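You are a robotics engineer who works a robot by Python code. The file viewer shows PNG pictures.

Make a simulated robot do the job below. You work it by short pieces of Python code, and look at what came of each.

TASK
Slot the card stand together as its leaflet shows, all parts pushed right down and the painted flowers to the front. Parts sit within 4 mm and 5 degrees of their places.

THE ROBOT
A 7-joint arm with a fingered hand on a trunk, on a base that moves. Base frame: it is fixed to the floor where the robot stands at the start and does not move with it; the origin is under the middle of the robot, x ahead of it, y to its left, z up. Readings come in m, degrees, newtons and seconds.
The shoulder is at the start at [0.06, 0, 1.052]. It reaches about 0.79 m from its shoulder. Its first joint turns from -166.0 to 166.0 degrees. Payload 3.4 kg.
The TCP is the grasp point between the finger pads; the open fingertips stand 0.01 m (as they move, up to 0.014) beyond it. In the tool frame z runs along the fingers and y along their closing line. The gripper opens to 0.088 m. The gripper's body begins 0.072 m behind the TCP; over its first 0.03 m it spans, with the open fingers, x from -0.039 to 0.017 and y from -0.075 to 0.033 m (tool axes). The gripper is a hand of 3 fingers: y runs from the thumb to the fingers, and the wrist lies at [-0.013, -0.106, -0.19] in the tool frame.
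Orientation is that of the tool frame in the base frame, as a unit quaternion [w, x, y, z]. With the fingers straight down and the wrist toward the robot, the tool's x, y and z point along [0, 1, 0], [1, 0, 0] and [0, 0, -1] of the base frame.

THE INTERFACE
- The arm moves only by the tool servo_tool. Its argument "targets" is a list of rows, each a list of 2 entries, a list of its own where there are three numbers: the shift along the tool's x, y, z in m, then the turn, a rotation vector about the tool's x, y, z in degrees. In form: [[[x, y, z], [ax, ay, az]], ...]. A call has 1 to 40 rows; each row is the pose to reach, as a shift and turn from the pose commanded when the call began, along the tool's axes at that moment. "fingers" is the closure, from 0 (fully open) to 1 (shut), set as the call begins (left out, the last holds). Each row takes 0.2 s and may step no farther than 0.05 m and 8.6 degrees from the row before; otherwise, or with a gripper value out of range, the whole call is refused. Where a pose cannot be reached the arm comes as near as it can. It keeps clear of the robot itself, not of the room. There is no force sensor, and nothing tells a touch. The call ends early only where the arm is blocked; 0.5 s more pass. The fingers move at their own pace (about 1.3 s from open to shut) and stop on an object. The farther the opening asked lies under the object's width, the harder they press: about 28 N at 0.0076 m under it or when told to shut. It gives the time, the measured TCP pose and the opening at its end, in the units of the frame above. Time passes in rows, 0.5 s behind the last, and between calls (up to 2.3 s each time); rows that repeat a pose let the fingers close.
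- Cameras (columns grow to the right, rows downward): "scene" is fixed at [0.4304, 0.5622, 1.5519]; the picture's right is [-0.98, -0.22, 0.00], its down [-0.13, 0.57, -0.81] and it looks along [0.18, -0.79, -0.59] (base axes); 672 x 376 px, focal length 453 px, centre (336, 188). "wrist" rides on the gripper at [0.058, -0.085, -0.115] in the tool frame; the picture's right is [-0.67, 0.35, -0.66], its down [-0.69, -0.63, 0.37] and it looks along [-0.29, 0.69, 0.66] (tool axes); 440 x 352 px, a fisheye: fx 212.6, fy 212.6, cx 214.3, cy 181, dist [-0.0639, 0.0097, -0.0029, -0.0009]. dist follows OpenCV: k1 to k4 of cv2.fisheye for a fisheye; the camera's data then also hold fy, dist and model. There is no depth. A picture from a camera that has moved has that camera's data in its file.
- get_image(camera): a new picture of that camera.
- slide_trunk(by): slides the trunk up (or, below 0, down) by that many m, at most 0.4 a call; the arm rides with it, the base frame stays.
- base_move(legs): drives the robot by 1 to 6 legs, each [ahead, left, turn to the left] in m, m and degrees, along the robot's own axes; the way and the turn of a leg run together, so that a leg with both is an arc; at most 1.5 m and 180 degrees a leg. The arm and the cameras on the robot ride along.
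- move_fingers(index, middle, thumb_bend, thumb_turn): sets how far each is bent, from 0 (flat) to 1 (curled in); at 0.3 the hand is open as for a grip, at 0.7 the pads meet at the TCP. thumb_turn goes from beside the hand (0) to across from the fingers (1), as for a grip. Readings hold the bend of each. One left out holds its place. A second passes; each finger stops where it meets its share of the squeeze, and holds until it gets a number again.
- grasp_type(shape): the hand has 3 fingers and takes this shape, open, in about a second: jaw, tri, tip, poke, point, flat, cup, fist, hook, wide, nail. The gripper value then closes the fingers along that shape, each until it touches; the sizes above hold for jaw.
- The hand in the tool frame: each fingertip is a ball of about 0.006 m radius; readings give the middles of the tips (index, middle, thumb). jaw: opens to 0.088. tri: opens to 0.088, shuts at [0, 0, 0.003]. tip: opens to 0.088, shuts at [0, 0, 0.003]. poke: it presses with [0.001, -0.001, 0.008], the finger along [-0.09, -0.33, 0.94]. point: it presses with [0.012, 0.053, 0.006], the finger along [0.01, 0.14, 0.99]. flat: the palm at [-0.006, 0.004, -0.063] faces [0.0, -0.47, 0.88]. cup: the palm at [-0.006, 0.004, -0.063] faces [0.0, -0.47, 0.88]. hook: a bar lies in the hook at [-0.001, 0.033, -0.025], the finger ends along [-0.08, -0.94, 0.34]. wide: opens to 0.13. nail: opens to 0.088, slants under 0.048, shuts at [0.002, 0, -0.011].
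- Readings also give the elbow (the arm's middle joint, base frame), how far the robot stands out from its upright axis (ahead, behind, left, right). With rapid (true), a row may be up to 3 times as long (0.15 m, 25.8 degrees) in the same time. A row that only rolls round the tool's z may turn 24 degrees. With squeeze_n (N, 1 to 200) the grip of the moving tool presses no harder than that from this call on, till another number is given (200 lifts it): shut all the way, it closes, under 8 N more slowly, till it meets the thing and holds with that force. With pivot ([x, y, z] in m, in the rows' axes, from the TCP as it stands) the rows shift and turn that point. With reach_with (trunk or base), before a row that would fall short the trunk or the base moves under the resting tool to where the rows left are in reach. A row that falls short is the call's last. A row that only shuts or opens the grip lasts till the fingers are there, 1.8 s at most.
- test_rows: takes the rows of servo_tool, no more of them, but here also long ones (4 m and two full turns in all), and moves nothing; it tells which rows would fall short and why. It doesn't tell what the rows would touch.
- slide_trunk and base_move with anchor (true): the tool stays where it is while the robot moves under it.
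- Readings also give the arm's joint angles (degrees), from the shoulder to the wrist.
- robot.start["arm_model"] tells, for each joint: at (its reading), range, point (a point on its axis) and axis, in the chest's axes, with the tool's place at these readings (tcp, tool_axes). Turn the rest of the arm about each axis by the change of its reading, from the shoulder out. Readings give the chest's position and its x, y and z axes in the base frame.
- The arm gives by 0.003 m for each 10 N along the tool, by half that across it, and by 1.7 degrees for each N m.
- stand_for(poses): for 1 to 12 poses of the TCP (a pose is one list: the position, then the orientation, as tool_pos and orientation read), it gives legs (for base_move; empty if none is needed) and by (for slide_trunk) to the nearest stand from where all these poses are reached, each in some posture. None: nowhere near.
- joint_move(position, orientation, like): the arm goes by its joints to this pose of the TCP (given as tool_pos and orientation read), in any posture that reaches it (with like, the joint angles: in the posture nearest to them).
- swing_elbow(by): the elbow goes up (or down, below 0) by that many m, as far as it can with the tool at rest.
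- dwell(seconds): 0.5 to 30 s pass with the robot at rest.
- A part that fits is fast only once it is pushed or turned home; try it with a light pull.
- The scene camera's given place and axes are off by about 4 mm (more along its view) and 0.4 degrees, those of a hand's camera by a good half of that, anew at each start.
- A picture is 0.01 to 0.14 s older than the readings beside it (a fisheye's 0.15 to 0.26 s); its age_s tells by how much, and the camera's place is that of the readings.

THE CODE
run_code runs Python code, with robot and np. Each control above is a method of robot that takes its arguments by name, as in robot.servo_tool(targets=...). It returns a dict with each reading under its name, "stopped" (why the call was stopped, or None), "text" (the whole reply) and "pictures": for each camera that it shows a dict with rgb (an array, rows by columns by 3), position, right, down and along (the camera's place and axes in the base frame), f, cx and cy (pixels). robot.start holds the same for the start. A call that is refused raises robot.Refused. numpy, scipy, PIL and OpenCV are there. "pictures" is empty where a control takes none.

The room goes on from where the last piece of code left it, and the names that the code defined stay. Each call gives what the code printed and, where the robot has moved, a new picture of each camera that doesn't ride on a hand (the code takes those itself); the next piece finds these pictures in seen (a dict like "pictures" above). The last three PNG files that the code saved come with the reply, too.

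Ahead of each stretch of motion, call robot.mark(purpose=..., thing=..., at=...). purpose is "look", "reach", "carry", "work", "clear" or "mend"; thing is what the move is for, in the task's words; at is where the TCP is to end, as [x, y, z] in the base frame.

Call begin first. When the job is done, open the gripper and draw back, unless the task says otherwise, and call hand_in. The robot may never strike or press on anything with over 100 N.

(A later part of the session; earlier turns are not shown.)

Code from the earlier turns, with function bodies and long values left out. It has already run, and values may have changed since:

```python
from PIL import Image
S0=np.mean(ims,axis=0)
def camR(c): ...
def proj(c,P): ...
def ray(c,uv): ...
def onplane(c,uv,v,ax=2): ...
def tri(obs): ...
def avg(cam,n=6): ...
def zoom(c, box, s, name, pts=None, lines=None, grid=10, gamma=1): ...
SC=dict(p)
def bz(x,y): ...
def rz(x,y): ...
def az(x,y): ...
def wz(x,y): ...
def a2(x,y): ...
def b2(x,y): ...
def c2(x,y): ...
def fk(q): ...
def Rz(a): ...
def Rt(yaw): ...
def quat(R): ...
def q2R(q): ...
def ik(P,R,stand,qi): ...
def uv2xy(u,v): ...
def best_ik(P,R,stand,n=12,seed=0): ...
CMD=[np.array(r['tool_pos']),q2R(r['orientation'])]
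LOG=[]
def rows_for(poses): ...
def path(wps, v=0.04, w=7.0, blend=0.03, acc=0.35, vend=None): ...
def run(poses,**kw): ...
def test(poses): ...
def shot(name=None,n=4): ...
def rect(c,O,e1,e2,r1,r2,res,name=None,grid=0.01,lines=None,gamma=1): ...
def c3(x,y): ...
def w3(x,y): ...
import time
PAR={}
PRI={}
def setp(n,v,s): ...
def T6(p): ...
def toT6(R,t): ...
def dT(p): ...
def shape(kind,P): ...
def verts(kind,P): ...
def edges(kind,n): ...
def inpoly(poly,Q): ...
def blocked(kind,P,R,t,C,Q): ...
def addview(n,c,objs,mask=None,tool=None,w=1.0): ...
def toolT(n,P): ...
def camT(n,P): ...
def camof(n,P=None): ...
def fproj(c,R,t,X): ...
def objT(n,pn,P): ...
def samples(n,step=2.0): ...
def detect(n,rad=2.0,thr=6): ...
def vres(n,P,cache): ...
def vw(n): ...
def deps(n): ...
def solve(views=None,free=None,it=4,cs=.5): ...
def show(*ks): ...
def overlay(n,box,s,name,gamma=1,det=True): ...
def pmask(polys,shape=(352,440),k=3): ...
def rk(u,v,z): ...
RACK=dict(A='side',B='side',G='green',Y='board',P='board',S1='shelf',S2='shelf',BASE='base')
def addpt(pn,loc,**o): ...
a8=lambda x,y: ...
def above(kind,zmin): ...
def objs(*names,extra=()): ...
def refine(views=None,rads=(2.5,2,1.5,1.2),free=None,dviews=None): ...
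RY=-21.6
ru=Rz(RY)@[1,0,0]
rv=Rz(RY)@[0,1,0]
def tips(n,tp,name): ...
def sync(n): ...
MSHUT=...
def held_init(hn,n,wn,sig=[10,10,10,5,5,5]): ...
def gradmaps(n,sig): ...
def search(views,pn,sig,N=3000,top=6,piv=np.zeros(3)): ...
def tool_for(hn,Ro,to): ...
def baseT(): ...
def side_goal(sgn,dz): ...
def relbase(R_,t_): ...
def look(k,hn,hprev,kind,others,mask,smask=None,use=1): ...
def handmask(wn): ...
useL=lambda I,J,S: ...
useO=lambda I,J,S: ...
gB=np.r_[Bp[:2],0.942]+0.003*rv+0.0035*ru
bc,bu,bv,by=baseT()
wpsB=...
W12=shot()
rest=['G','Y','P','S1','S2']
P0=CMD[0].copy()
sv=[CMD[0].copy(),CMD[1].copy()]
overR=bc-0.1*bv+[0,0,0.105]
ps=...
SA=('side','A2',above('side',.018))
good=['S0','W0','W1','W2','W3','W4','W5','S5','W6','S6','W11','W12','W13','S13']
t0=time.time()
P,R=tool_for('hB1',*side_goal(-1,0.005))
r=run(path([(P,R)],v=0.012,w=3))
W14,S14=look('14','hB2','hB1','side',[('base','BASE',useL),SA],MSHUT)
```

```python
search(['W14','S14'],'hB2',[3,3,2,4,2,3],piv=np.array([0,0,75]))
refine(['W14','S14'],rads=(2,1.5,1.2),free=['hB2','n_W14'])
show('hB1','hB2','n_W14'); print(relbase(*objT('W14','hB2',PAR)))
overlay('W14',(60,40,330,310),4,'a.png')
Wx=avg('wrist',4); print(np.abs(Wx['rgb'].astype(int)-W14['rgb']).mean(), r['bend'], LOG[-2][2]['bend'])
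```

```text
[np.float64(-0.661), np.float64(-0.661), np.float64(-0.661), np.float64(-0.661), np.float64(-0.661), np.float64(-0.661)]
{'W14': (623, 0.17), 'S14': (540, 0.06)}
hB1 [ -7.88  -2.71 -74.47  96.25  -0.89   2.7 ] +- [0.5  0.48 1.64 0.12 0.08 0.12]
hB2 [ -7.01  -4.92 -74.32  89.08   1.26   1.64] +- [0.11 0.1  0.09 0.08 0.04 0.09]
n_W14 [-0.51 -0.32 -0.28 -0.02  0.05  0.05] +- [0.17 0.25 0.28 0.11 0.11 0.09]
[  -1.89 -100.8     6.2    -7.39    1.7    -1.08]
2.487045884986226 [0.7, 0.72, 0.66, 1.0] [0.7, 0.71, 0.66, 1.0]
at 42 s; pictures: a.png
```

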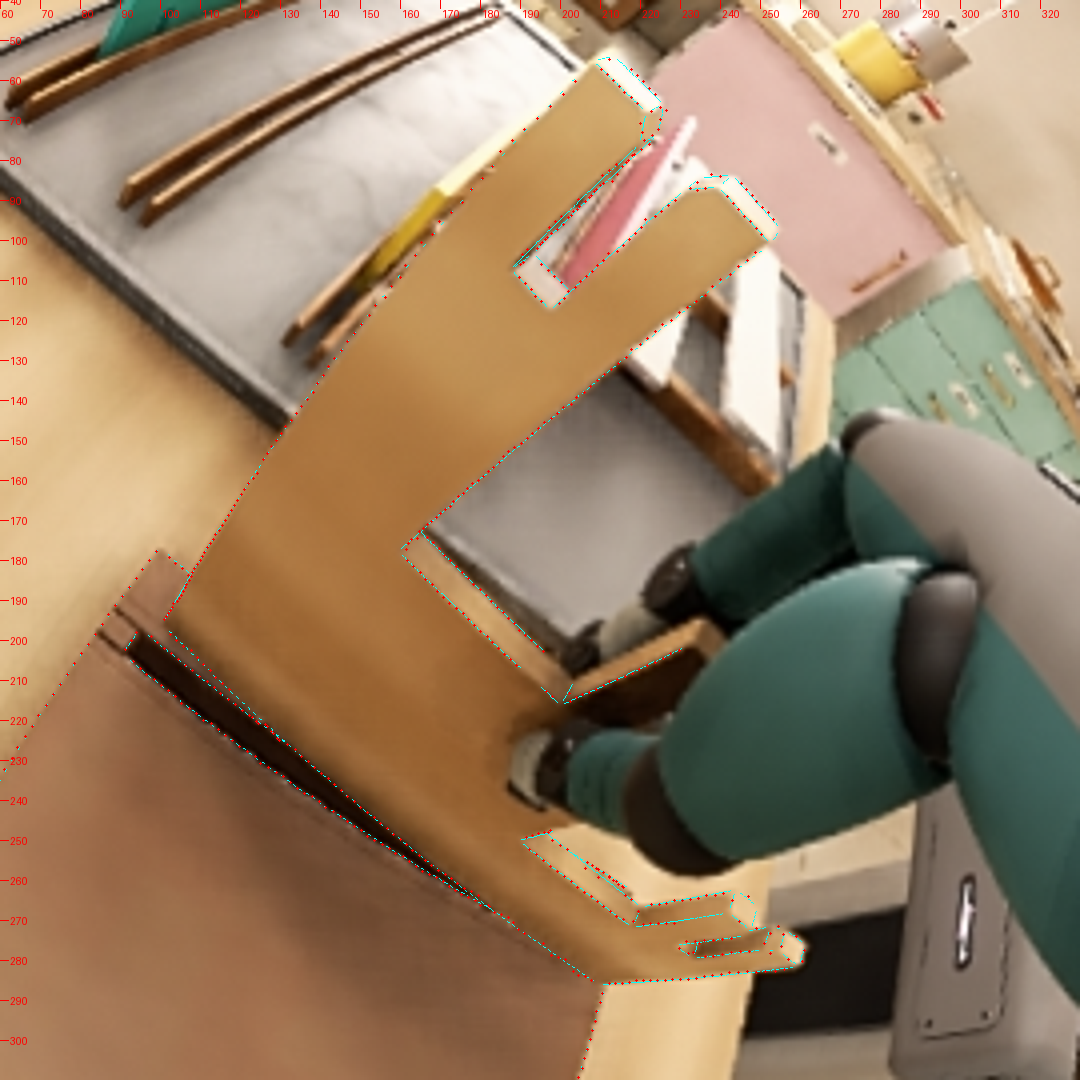

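```python
d=np.abs(Wx['rgb'].astype(int)-W14['rgb']).mean(2); Image.fromarray((d*10).clip(0,255).astype(np.uint8)).resize((1320,1056)).save('a.png')
W15,S15=look('15','hB3','hB2','side',[('base','BASE',useL),SA],MSHUT)
refine(['W15','S15'],rads=(2,1.5,1.2),free=['hB3','n_W15'])
show('hB2','hB3'); print(relbase(*objT('W15','hB3',PAR))); print(r['text'])
```

```text
{'W15': (624, 0.18), 'S15': (540, 0.07)}
hB2 [ -7.01  -4.92 -74.32  89.08   1.26   1.64] +- [0.11 0.1  0.09 0.08 0.04 0.09]
hB3 [ -7.03  -4.91 -74.3   89.07   1.25   1.63] +- [0.11 0.1  0.09 0.08 0.05 0.09]
[  -1.87 -100.81    6.2    -7.39    1.69   -1.09]
time_s: 42.1
tool_pos: [0.5995, -0.1423, 0.9593]
orientation: [0.022, 0.965, -0.261, -0.01]
opening: 0.0001
shape: jaw
bend: [0.7, 0.72, 0.66, 1.0]
fingertips: [[0.0042, 0.0018, 0.0025], [-0.0096, 0.0035, 0.0008], [0.0009, -0.0105, 0.0016]]
joint angles: [-30.3, 44.7, 11.8, 74.6, -33.3, 93.9, 145.2]
elbow: [0.3736, -0.1311, 1.2633]
joints allow a turn about the tool's z of: [50.0, -110.0]
trunk travel left (down, up): [-0.575, 0.015]
robot x, y, heading: [0.1096, -0.1376, -23.4]
stands out: [0.538, 0.271, 0.367, 0.276]
chest position: [0.1115, -0.1345, 1.1017]
chest axes: [[0.9156, -0.4021, 0.0001], [0.4021, 0.9156, -0.0011], [0.0004, 0.001, 1.0]]
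at 42 s; pictures: a.png
```

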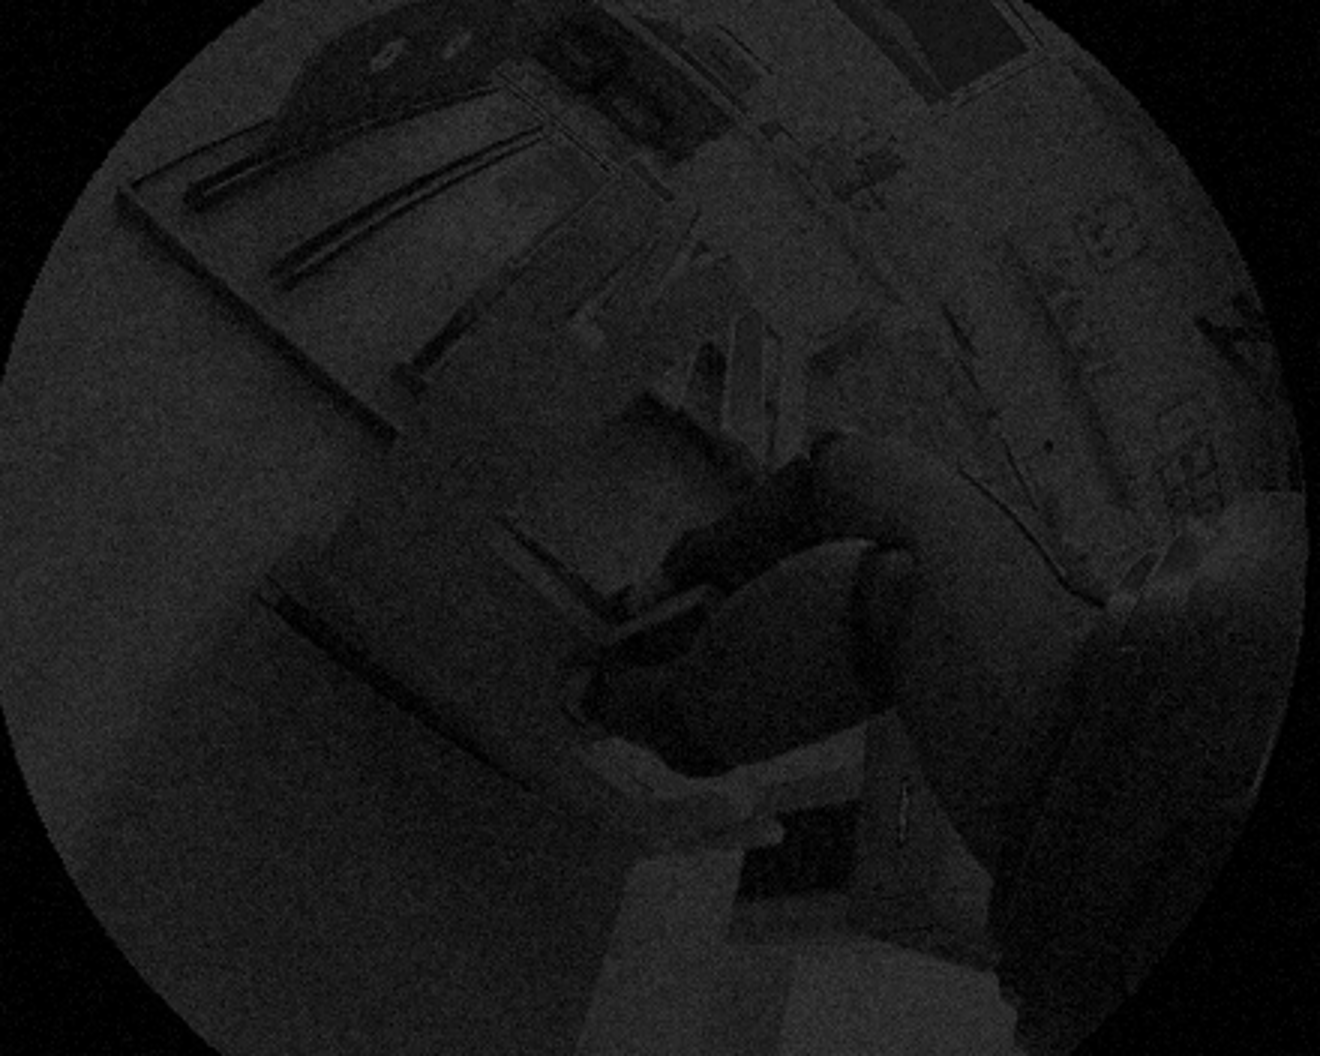

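```python
sync('W15')
P,R=tool_for('hB3',*side_goal(-1,0.004))
r=run(path([(P,R)],v=0.012,w=3.5)); print(r['fingertips'])
def fitheld(k,hn,sig=[1.5,1.5,1.5,2,1.5,1.5],piv=(0,0,75),extra=()):
    search(['W'+k,'S'+k],hn,sig,piv=np.array(piv),N=1500,top=4)
    refine(['W'+k,'S'+k],rads=(2,1.5,1.2),free=[hn,'n_W'+k,*extra])
    show(hn,'n_W'+k); print('rel',relbase(*objT('W'+k,hn,PAR)),'give',((toolT('W'+k,PAR)[1]-CMD[0])*1000).round(1))
W16,S16=look('16','hB4','hB3','side',[('base','BASE',useL),SA],MSHUT)
fitheld('16','hB4')
overlay('W16',(60,40,330,310),4,'a.png'); overlay('S16',(270,170,390,290),9,'b.png')
```

```text
sync [ 0.1 -0.4  1. ] [ 0.   -0.13 -0.13]
t 43.4 n 5 pos [0.5977, -0.1406, 0.9566] err mm [ 1.2  1.9 -0.4] deg [ 0.04  0.06 -0.2 ] open 0.0001 stopped None q [-30.5, 41.0, 12.3, 81.1, -36.5, 87.6, 142.9] chest z 1.1017
[[0.0042, 0.0018, 0.0025], [-0.0096, 0.0035, 0.0008], [0.0009, -0.0105, 0.0016]]
[np.float64(-0.745), np.float64(-0.745), np.float64(-0.745), np.float64(-0.745)]
{'W16': (649, 0.19), 'S16': (527, 0.07)}
hB4 [ -6.94  -5.05 -74.44  89.68   1.15   1.74] +- [0.18 0.11 0.09 0.1  0.05 0.14]
n_W16 [-0.82 -0.04 -0.74 -0.04  0.03 -0.09] +- [0.2  0.32 0.3  0.11 0.11 0.1 ]
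rel [  0.62 -99.76   3.15   0.35   0.12   0.19] give [ 1.  -0.2 -0.7]
at 43 s; pictures: scene, a.png, b.png
```

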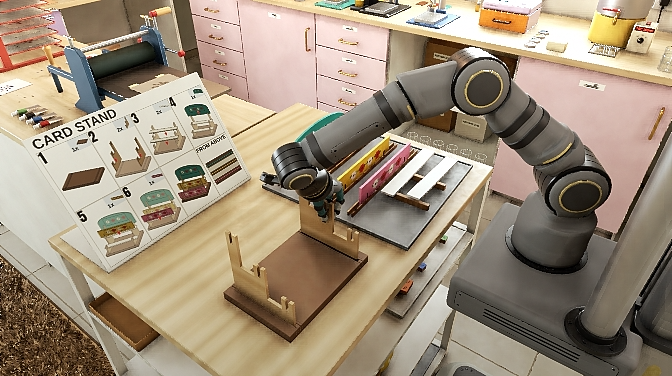

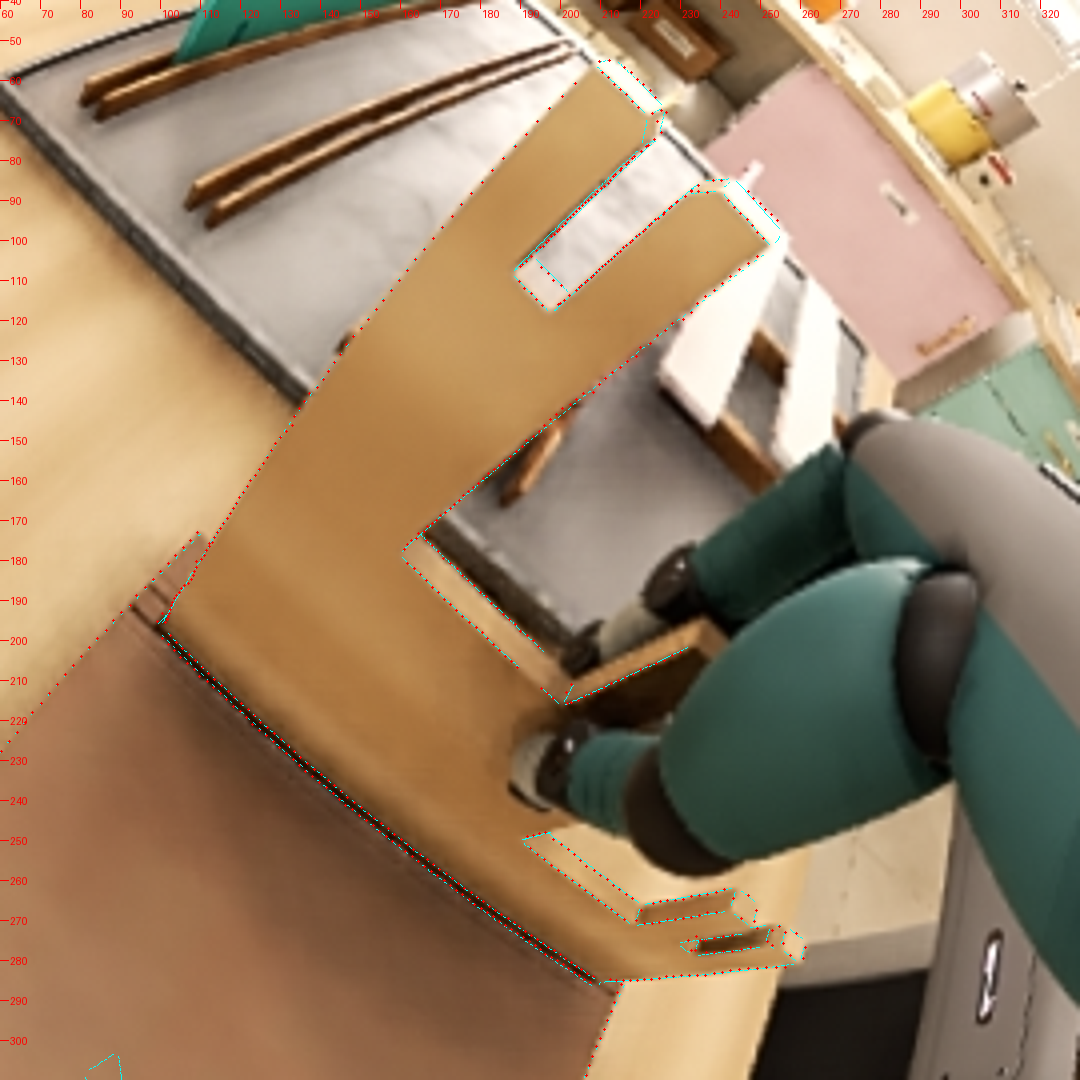

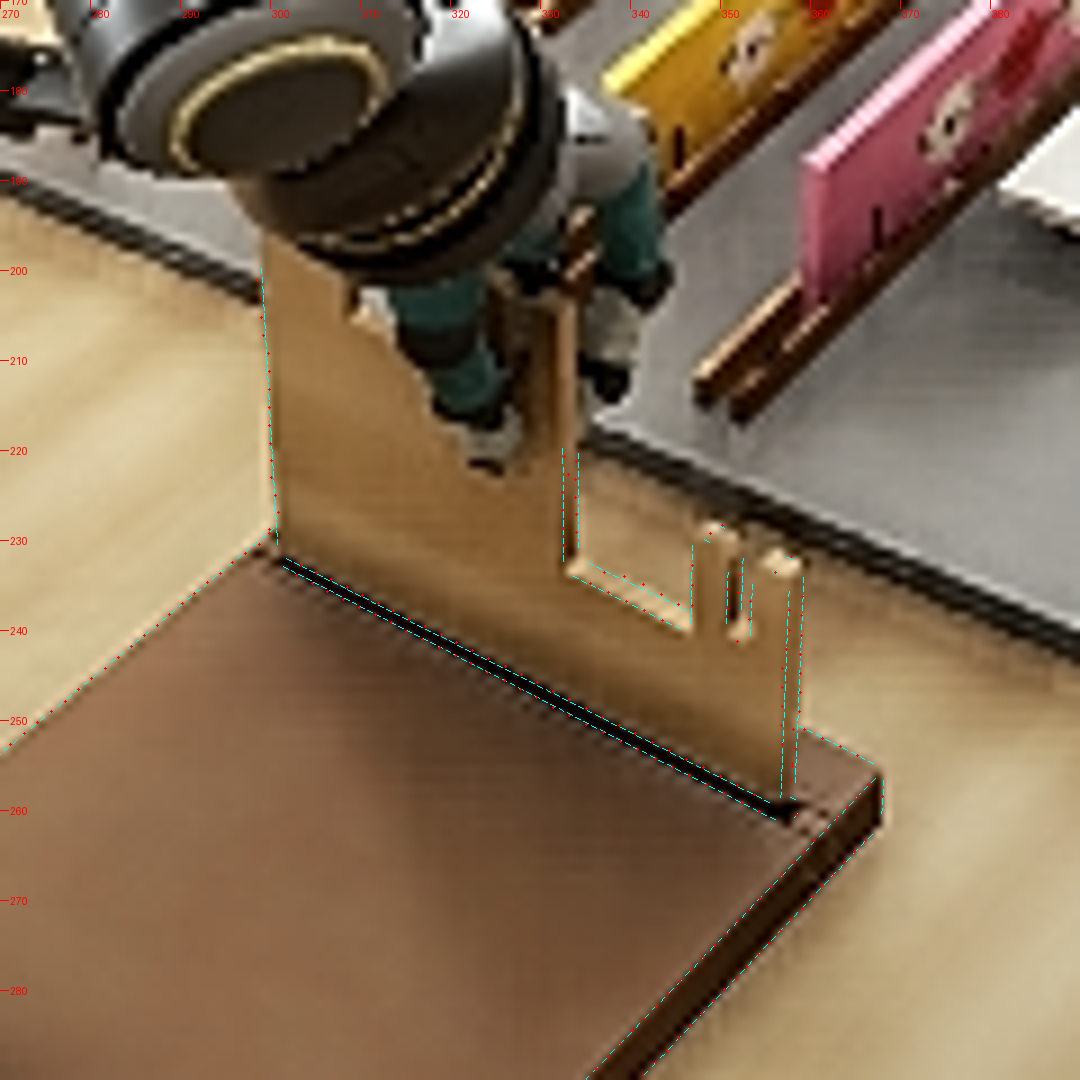

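```python
sync('W16')
def side_goal(sgn,dz): 
    bc,bu,bv,by=baseT(); return Rz(by), bc+sgn*0.1002*bv+[0,0,dz]
robot.mark(purpose='work',thing='second side panel',at=[float(x) for x in tool_for('hB4',*side_goal(-1,-0.014))[0]])
ps=[tool_for('hB4',*side_goal(-1,dz)) for dz in(0.002,0.0,-0.003,-0.006,-0.009)]
r=run(ps); print(r['fingertips'])
W17,S17=look('17','hB5','hB4','side',[('base','BASE',useO),SA],MSHUT,use=above('side',.012))
fitheld('17','hB5')
overlay('W17',(60,40,330,310),4,'a.png'); overlay('S17',(270,170,390,290),9,'b.png')
```

```text
sync [ 1.  -0.2 -0.7] [ 0.17  0.15 -0.27]
t 44.8 n 5 pos [0.5969, -0.1413, 0.9461] err mm [0.2 1.3 1.9] deg [ 0.09 -0.06  0.54] open 0.0001 stopped None q [-30.7, 42.0, 12.0, 81.9, -36.7, 86.2, 143.8] chest z 1.1017
[[0.0042, 0.0018, 0.0025], [-0.0096, 0.0035, 0.0008], [0.0009, -0.0105, 0.0016]]
[np.float64(-0.75), np.float64(-0.75), np.float64(-0.75), np.float64(-0.749)]
{'W17': (506, 0.16), 'S17': (465, 0.08)}
hB5 [ -6.47  -4.56 -74.53  89.29   0.75   1.37] +- [0.21 0.11 0.09 0.11 0.05 0.17]
n_W17 [ 0.39 -0.82  0.59 -0.03 -0.   -0.03] +- [0.19 0.26 0.25 0.11 0.11 0.09]
rel [  -0.07 -100.21   -7.      0.13   -0.34   -0.29] give [-0.2  0.5  2.1]
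at 45 s; pictures: scene, a.png, b.png
```

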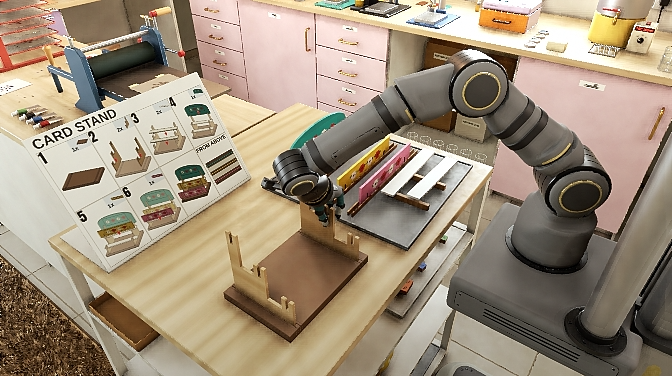

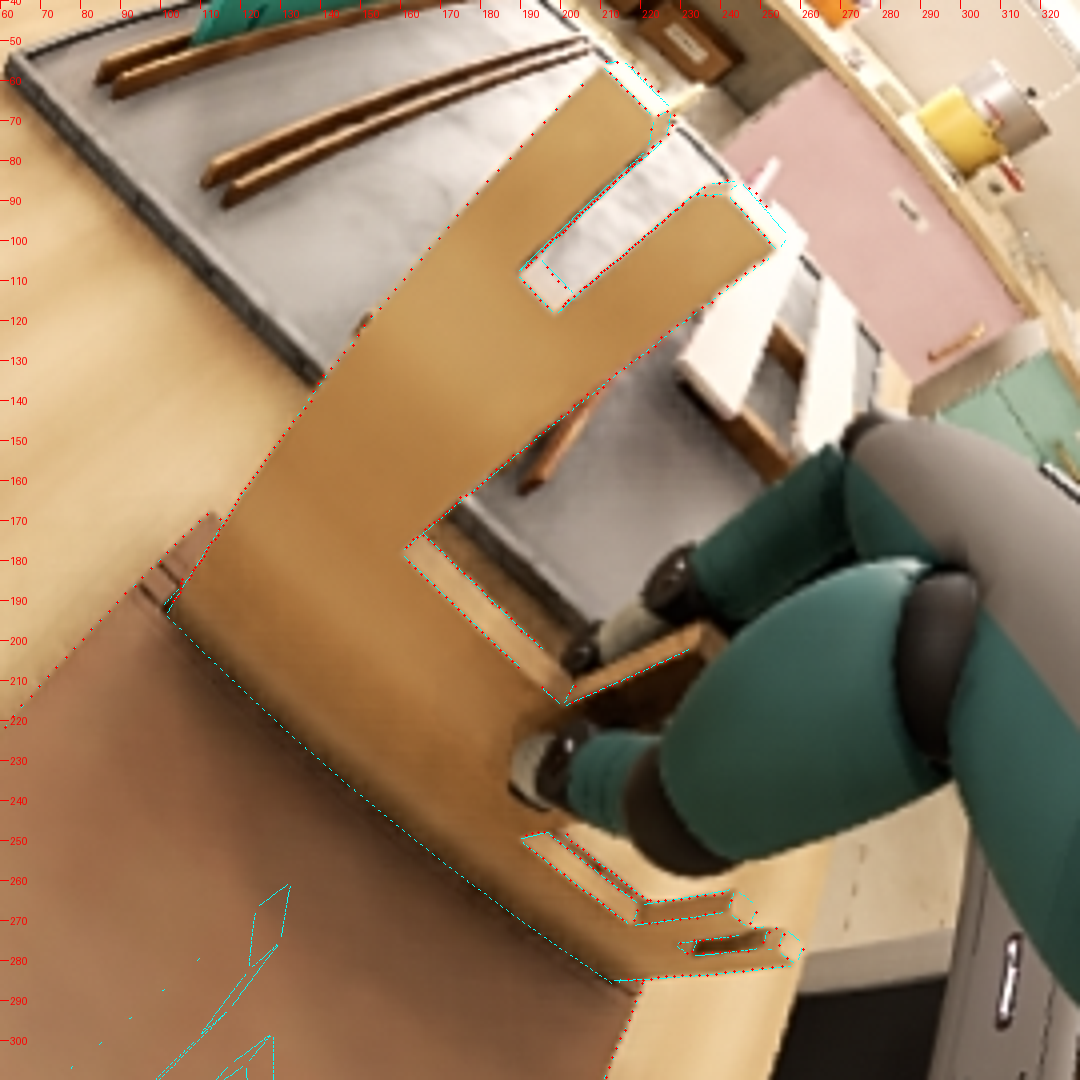

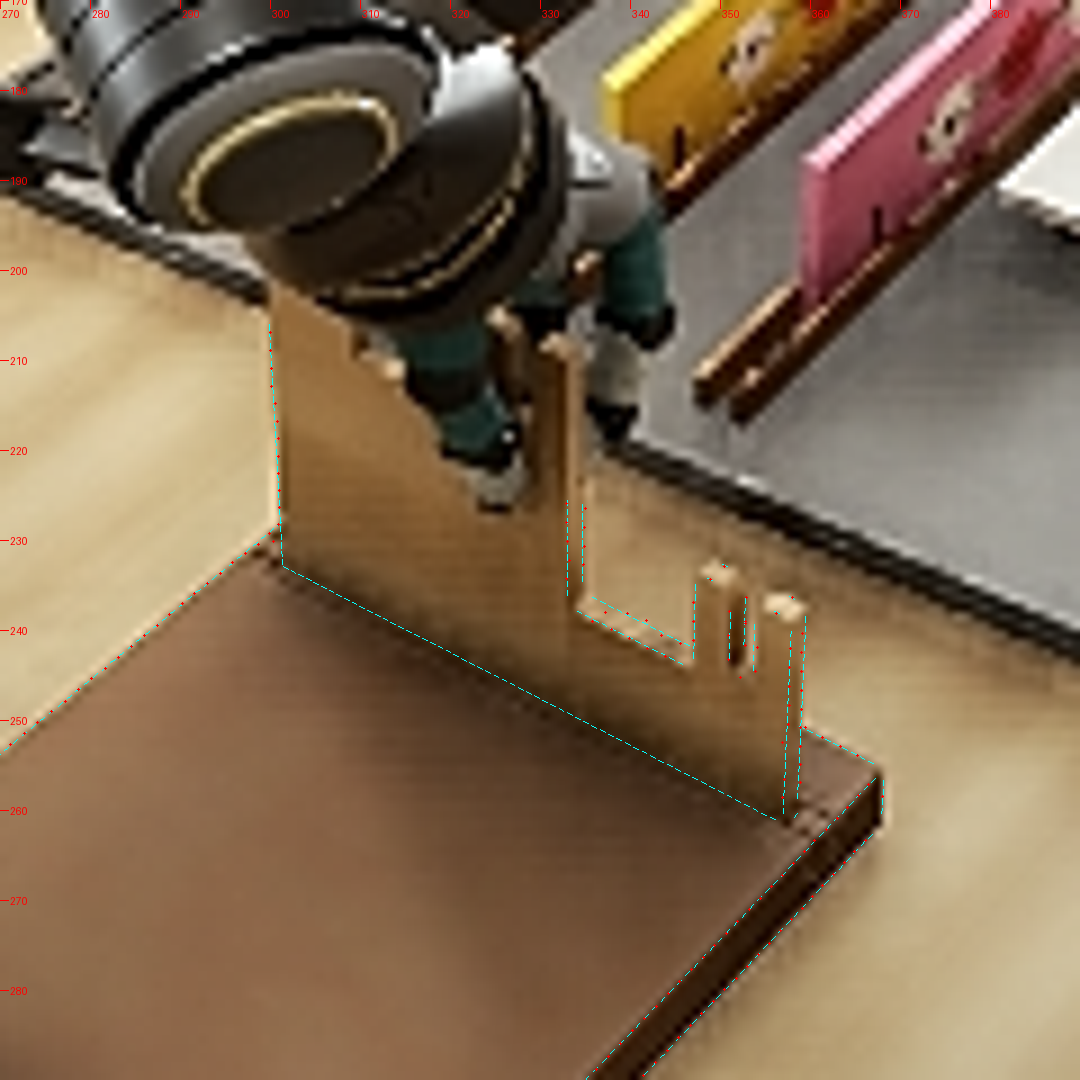

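```python
_fproj0=fproj
def fproj(c,R,t,X):
    q=(X-t)@R
    if c.get('model')=='fisheye':
        r=np.hypot(q[:,0],q[:,1]); th=np.minimum(np.arctan2(r,q[:,2]),1.45); k=c['dist']; t2=th*th
        s=th*(1+t2*(k[0]+t2*(k[1]+t2*(k[2]+t2*k[3]))))/np.maximum(r,1e-12)
    else: s=1/q[:,2]
    return np.c_[c['cx']+c['f']*q[:,0]*s,c['cy']+c['f']*q[:,1]*s]
P0,Rc=CMD[0].copy(),CMD[1].copy()
r=run([(P0-[0,0,d],Rc) for d in(.003,.006,.009,.0115,.013)]); print(r['fingertips'])
W18,S18=look('18','hB6','hB5','side',[('base','BASE',useO),SA],MSHUT,use=above('side',.018))
fitheld('18','hB6')
overlay('S18',(270,170,390,290),9,'b.png')
```

```text
t 46.2 n 5 pos [0.5973, -0.1417, 0.9381] err mm [0.6 0.9 6.9] deg [ 0.02 -0.4   0.3 ] open 0.0001 stopped None q [-31.0, 42.8, 11.7, 82.0, -36.9, 85.2, 144.6] chest z 1.1016
[[0.0042, 0.0018, 0.0025], [-0.0096, 0.0035, 0.0008], [-0.001, -0.0097, 0.0018]]
[np.float64(-0.725), np.float64(-0.725), np.float64(-0.725), np.float64(-0.724)]
{'W18': (468, 0.17), 'S18': (464, 0.08)}
hB6 [ -7.76  -5.37 -73.41  89.49   1.35   2.37] +- [0.23 0.12 0.1  0.12 0.05 0.19]
n_W18 [ 0.16 -2.69 -0.47 -0.09  0.01  0.03] +- [0.19 0.27 0.25 0.11 0.11 0.09]
rel [  -0.58 -100.    -14.14    0.1    -0.12    0.67] give [-0.8 -0.4  6.9]
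at 46 s; pictures: scene, b.png
```

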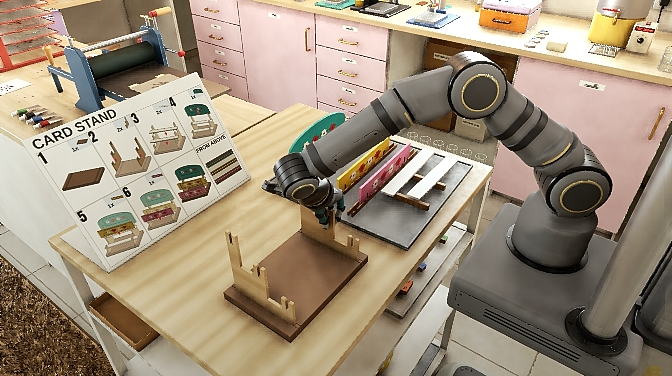

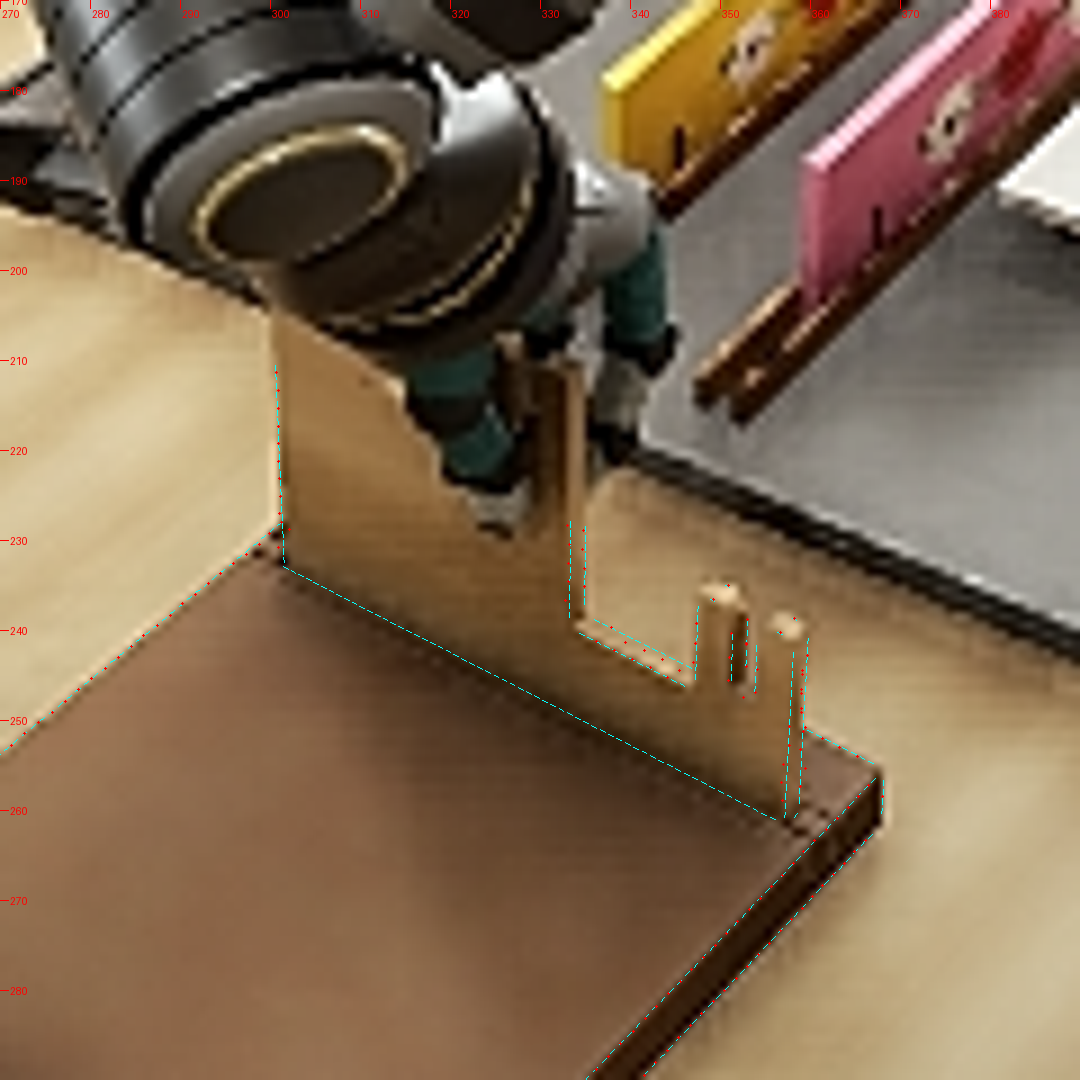

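```python
r=run([(P0-[0,0,d],Rc) for d in(.009,.006,.0045)]); print(r['fingertips'])
W19,S19=look('19','hB7','hB6','side',[('base','BASE',useO),SA],MSHUT,use=above('side',.018))
fitheld('19','hB7')
for sn,wn,nm in(('S11','W11','a.png'),('S0','W0','b.png')):
    R_,t_=toolT(wn,PAR); c=camof(sn)
    rect(c,t_+0.005*R_[:,0],R_[:,1],-R_[:,2],(-0.08,0.09),(-0.03,0.13),0.00017,nm)
c=camof('W11'); R_,t_=toolT('W11',PAR)
rect(c,t_+0.008*R_[:,0],R_[:,1],-R_[:,2],(-0.08,0.09),(-0.03,0.13),0.00017,'c.png')
```

```text
t 47.2 n 3 pos [0.5971, -0.1395, 0.9398] err mm [0.4 3.1 0.1] deg [-0.04 -0.15  0.3 ] open 0.0001 stopped None q [-31.1, 42.6, 11.7, 81.9, -36.7, 85.7, 144.2] chest z 1.1006
[[0.0042, 0.0018, 0.0025], [-0.0096, 0.0035, 0.0008], [-0.001, -0.0097, 0.0018]]
[np.float64(-0.741), np.float64(-0.741), np.float64(-0.741), np.float64(-0.741)]
{'W19': (496, 0.15), 'S19': (462, 0.08)}
hB7 [ -6.66  -5.09 -74.46  89.48   1.07   1.59] +- [0.22 0.12 0.09 0.12 0.05 0.18]
n_W19 [-0.24 -0.02 -1.14 -0.03  0.01 -0.03] +- [0.19 0.26 0.24 0.11 0.11 0.09]
rel [  -0.51 -100.39  -14.16    0.17   -0.08   -0.15] give [-0.3  0.3 -0.6]
at 47 s; pictures: scene, a.png, b.png, c.png
```

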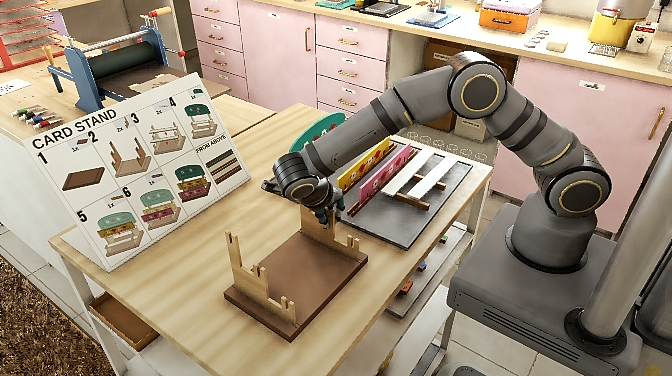

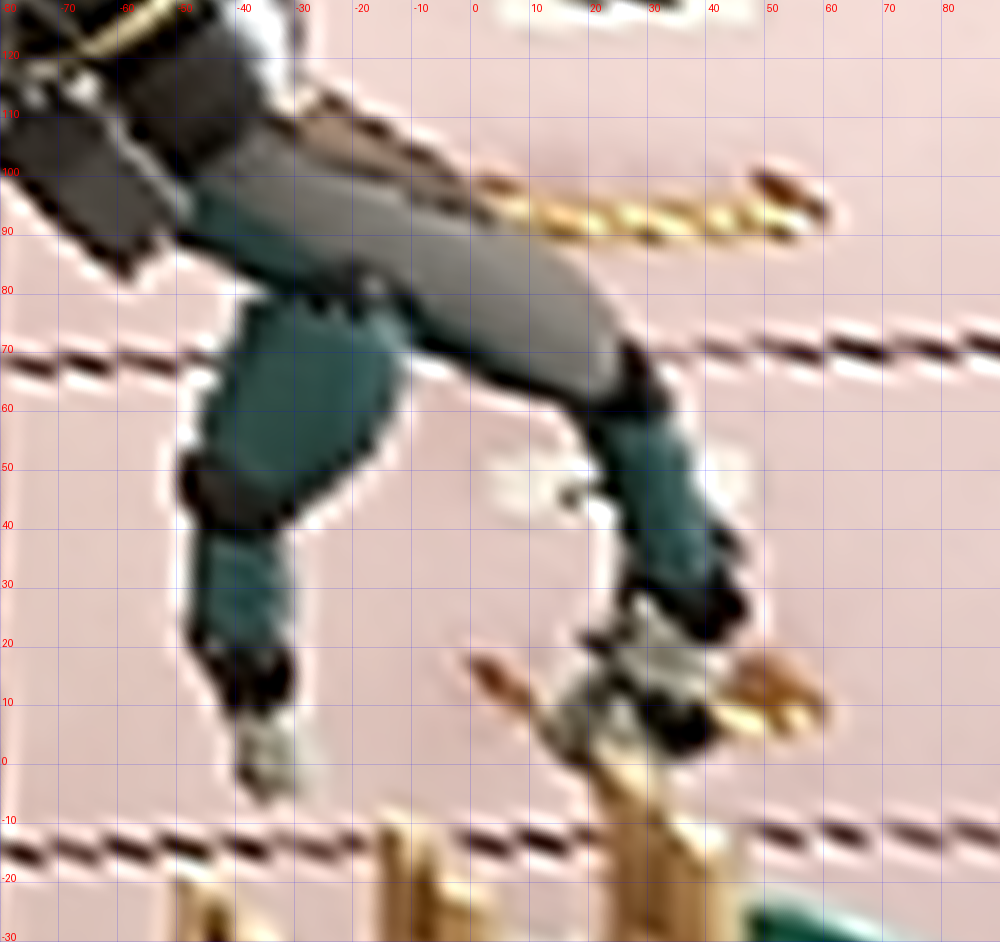

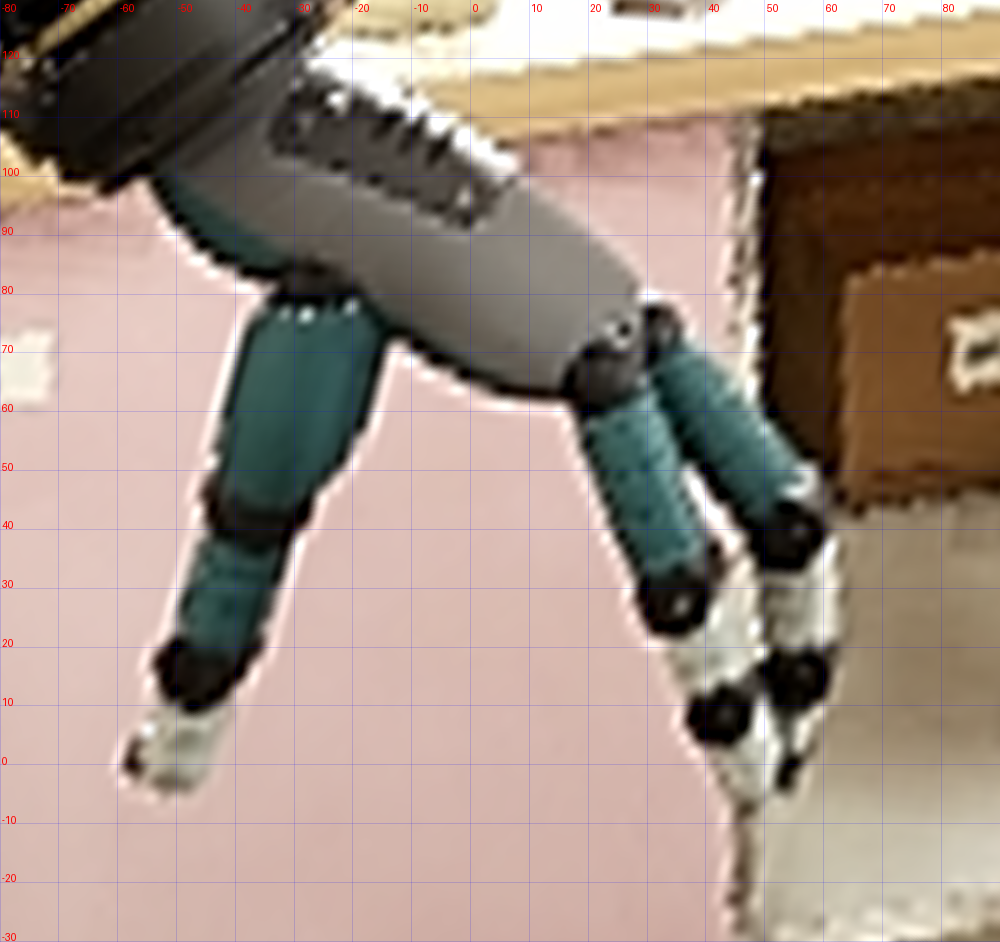

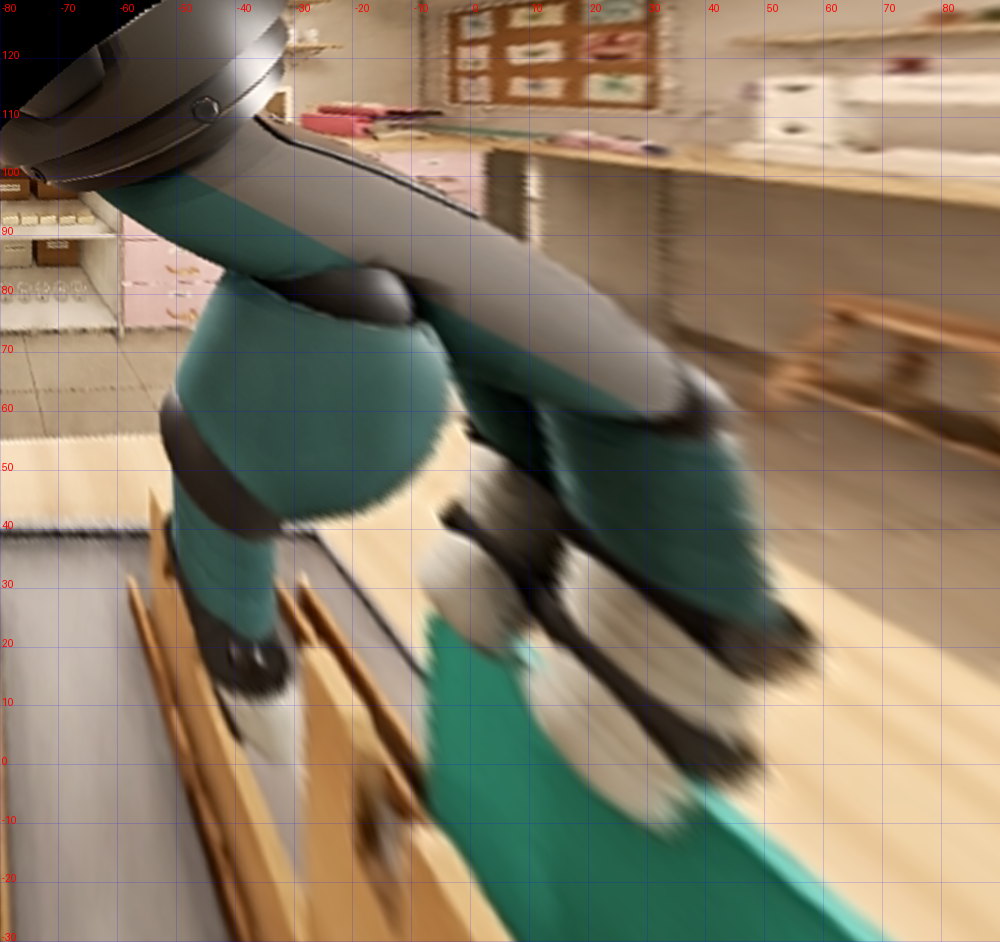

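```python
a=zoom(S0 if 'rgb' in dir() else SC,(370,140,480,220),8,None,gamma=2); b=zoom(S19,(370,140,480,220),8,None,gamma=2)
im=Image.new('RGB',(880,1280)); im.paste(a,(0,0)); im.paste(b,(0,640)); im.save('a.png')
L=[]
for k in('S1','S2'):
    R_,t_=T6(PAR[k]); V,_=verts('shelf',PAR); V=V@R_.T+t_; L.append(V[[1,2,6,5,1]])
rect(camof('W2'),[0,0,0.883],-rv,ru,(0.10,0.43),(0.46,0.66),0.00023,'b.png')
zoom(camof('W16'),(215,80,290,175),12,'c.png',lines=L)
```

```text
at 47 s; pictures: a.png, b.png, c.png
```

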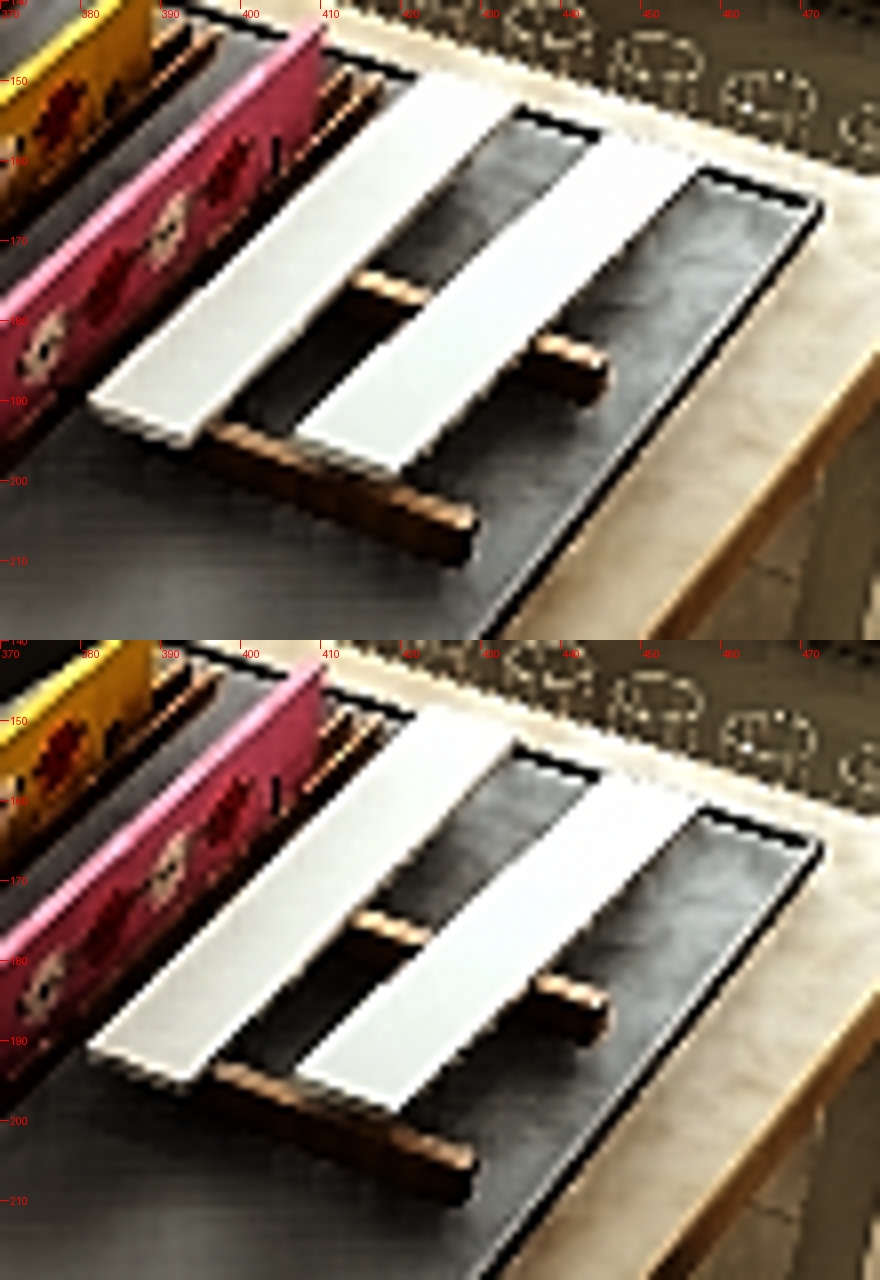

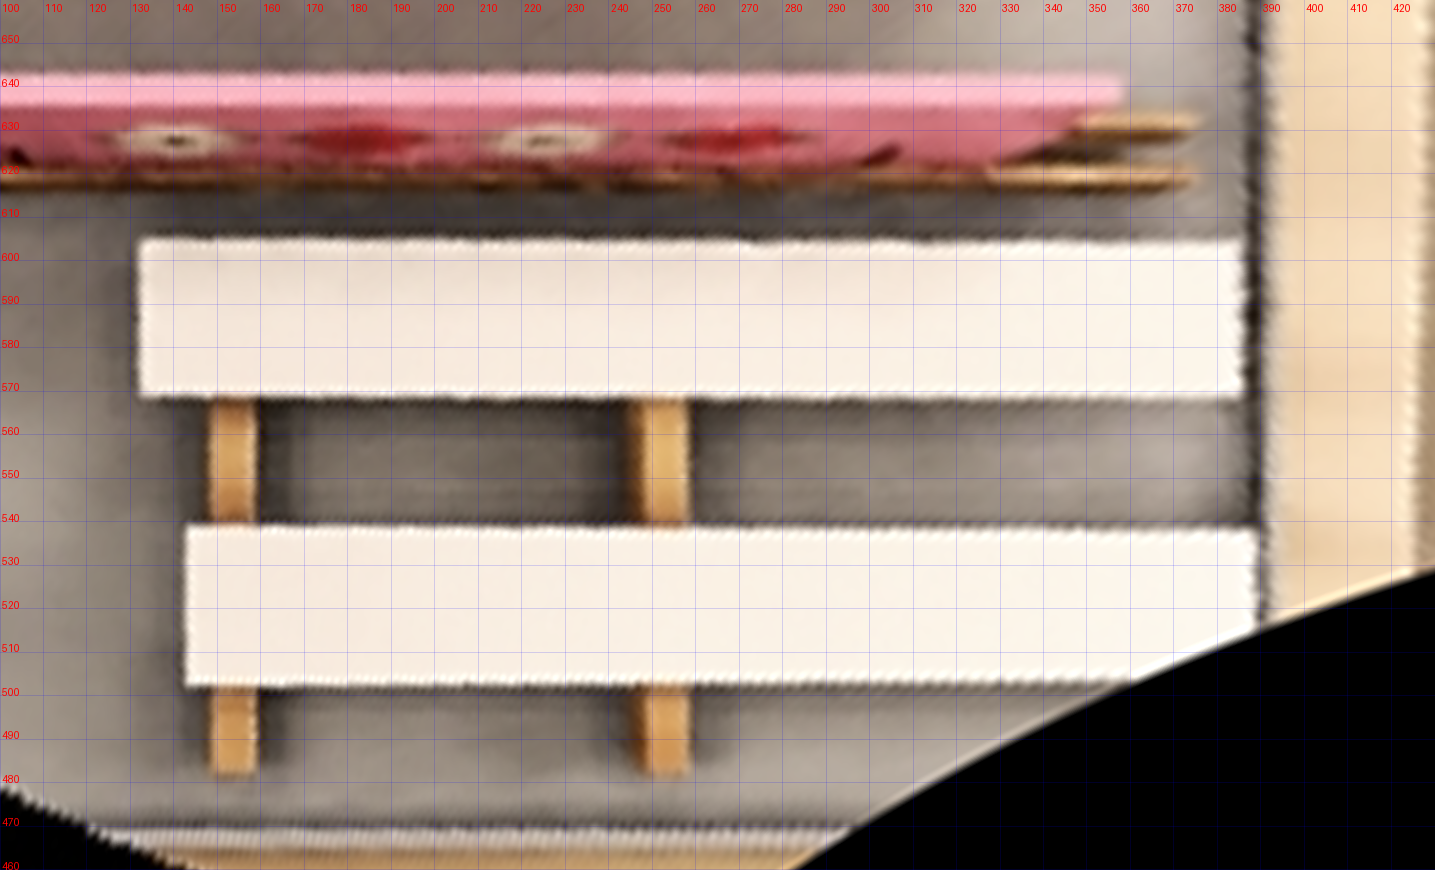

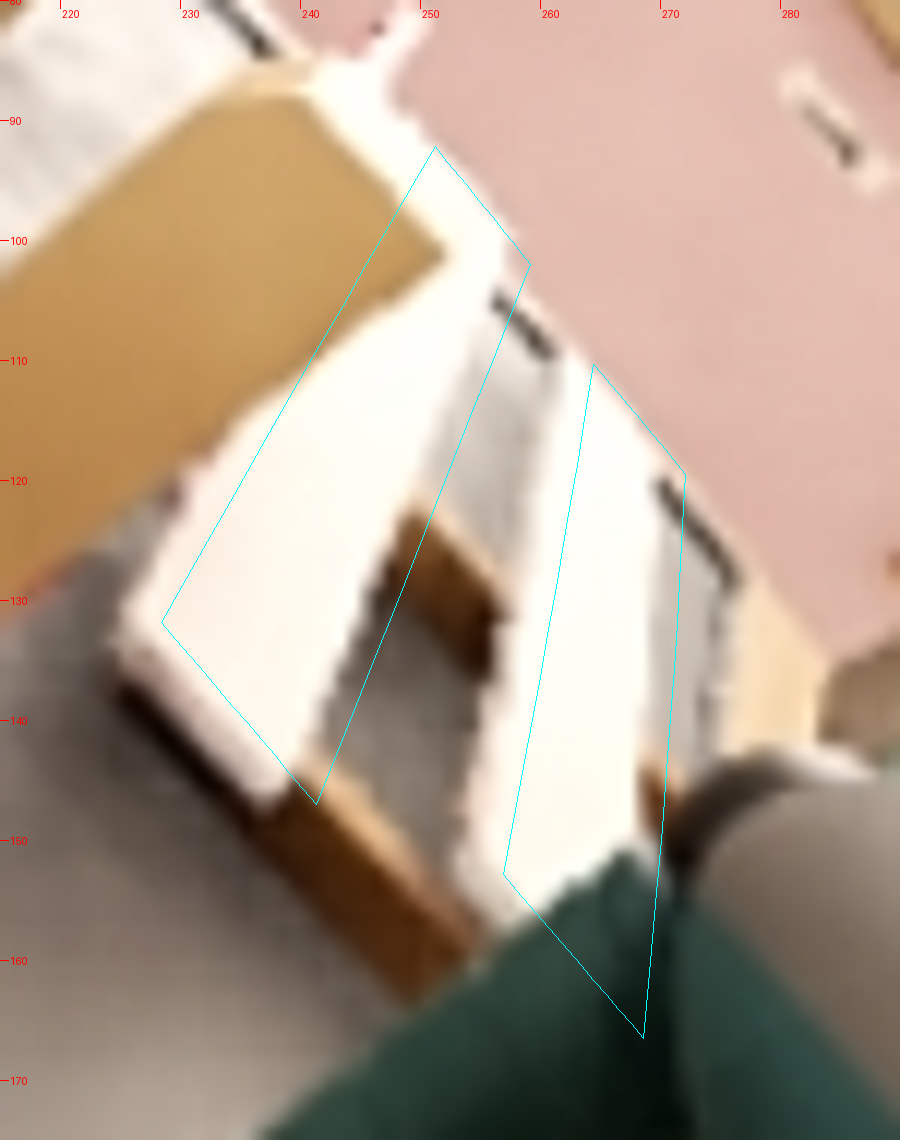

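```python
def wire(kind,pn):
    R_,t_=T6(PAR[pn]); V,n=verts(kind,PAR); V=V@R_.T+t_
    return [V[[i,j]] for i,j in edges(kind,n)]
L=sum([wire(RACK[k],k) for k in('S1','S2','P','Y','G','BASE')],[])
zoom(camof('W14'),(30,0,290,220),5,'a.png',lines=L)
zoom(camof('S19'),(330,130,480,225),9,'b.png',lines=L)
zoom(camof('W1'),(50,60,180,205),8,'c.png',lines=L)
```

```text
at 47 s; pictures: a.png, b.png, c.png
```

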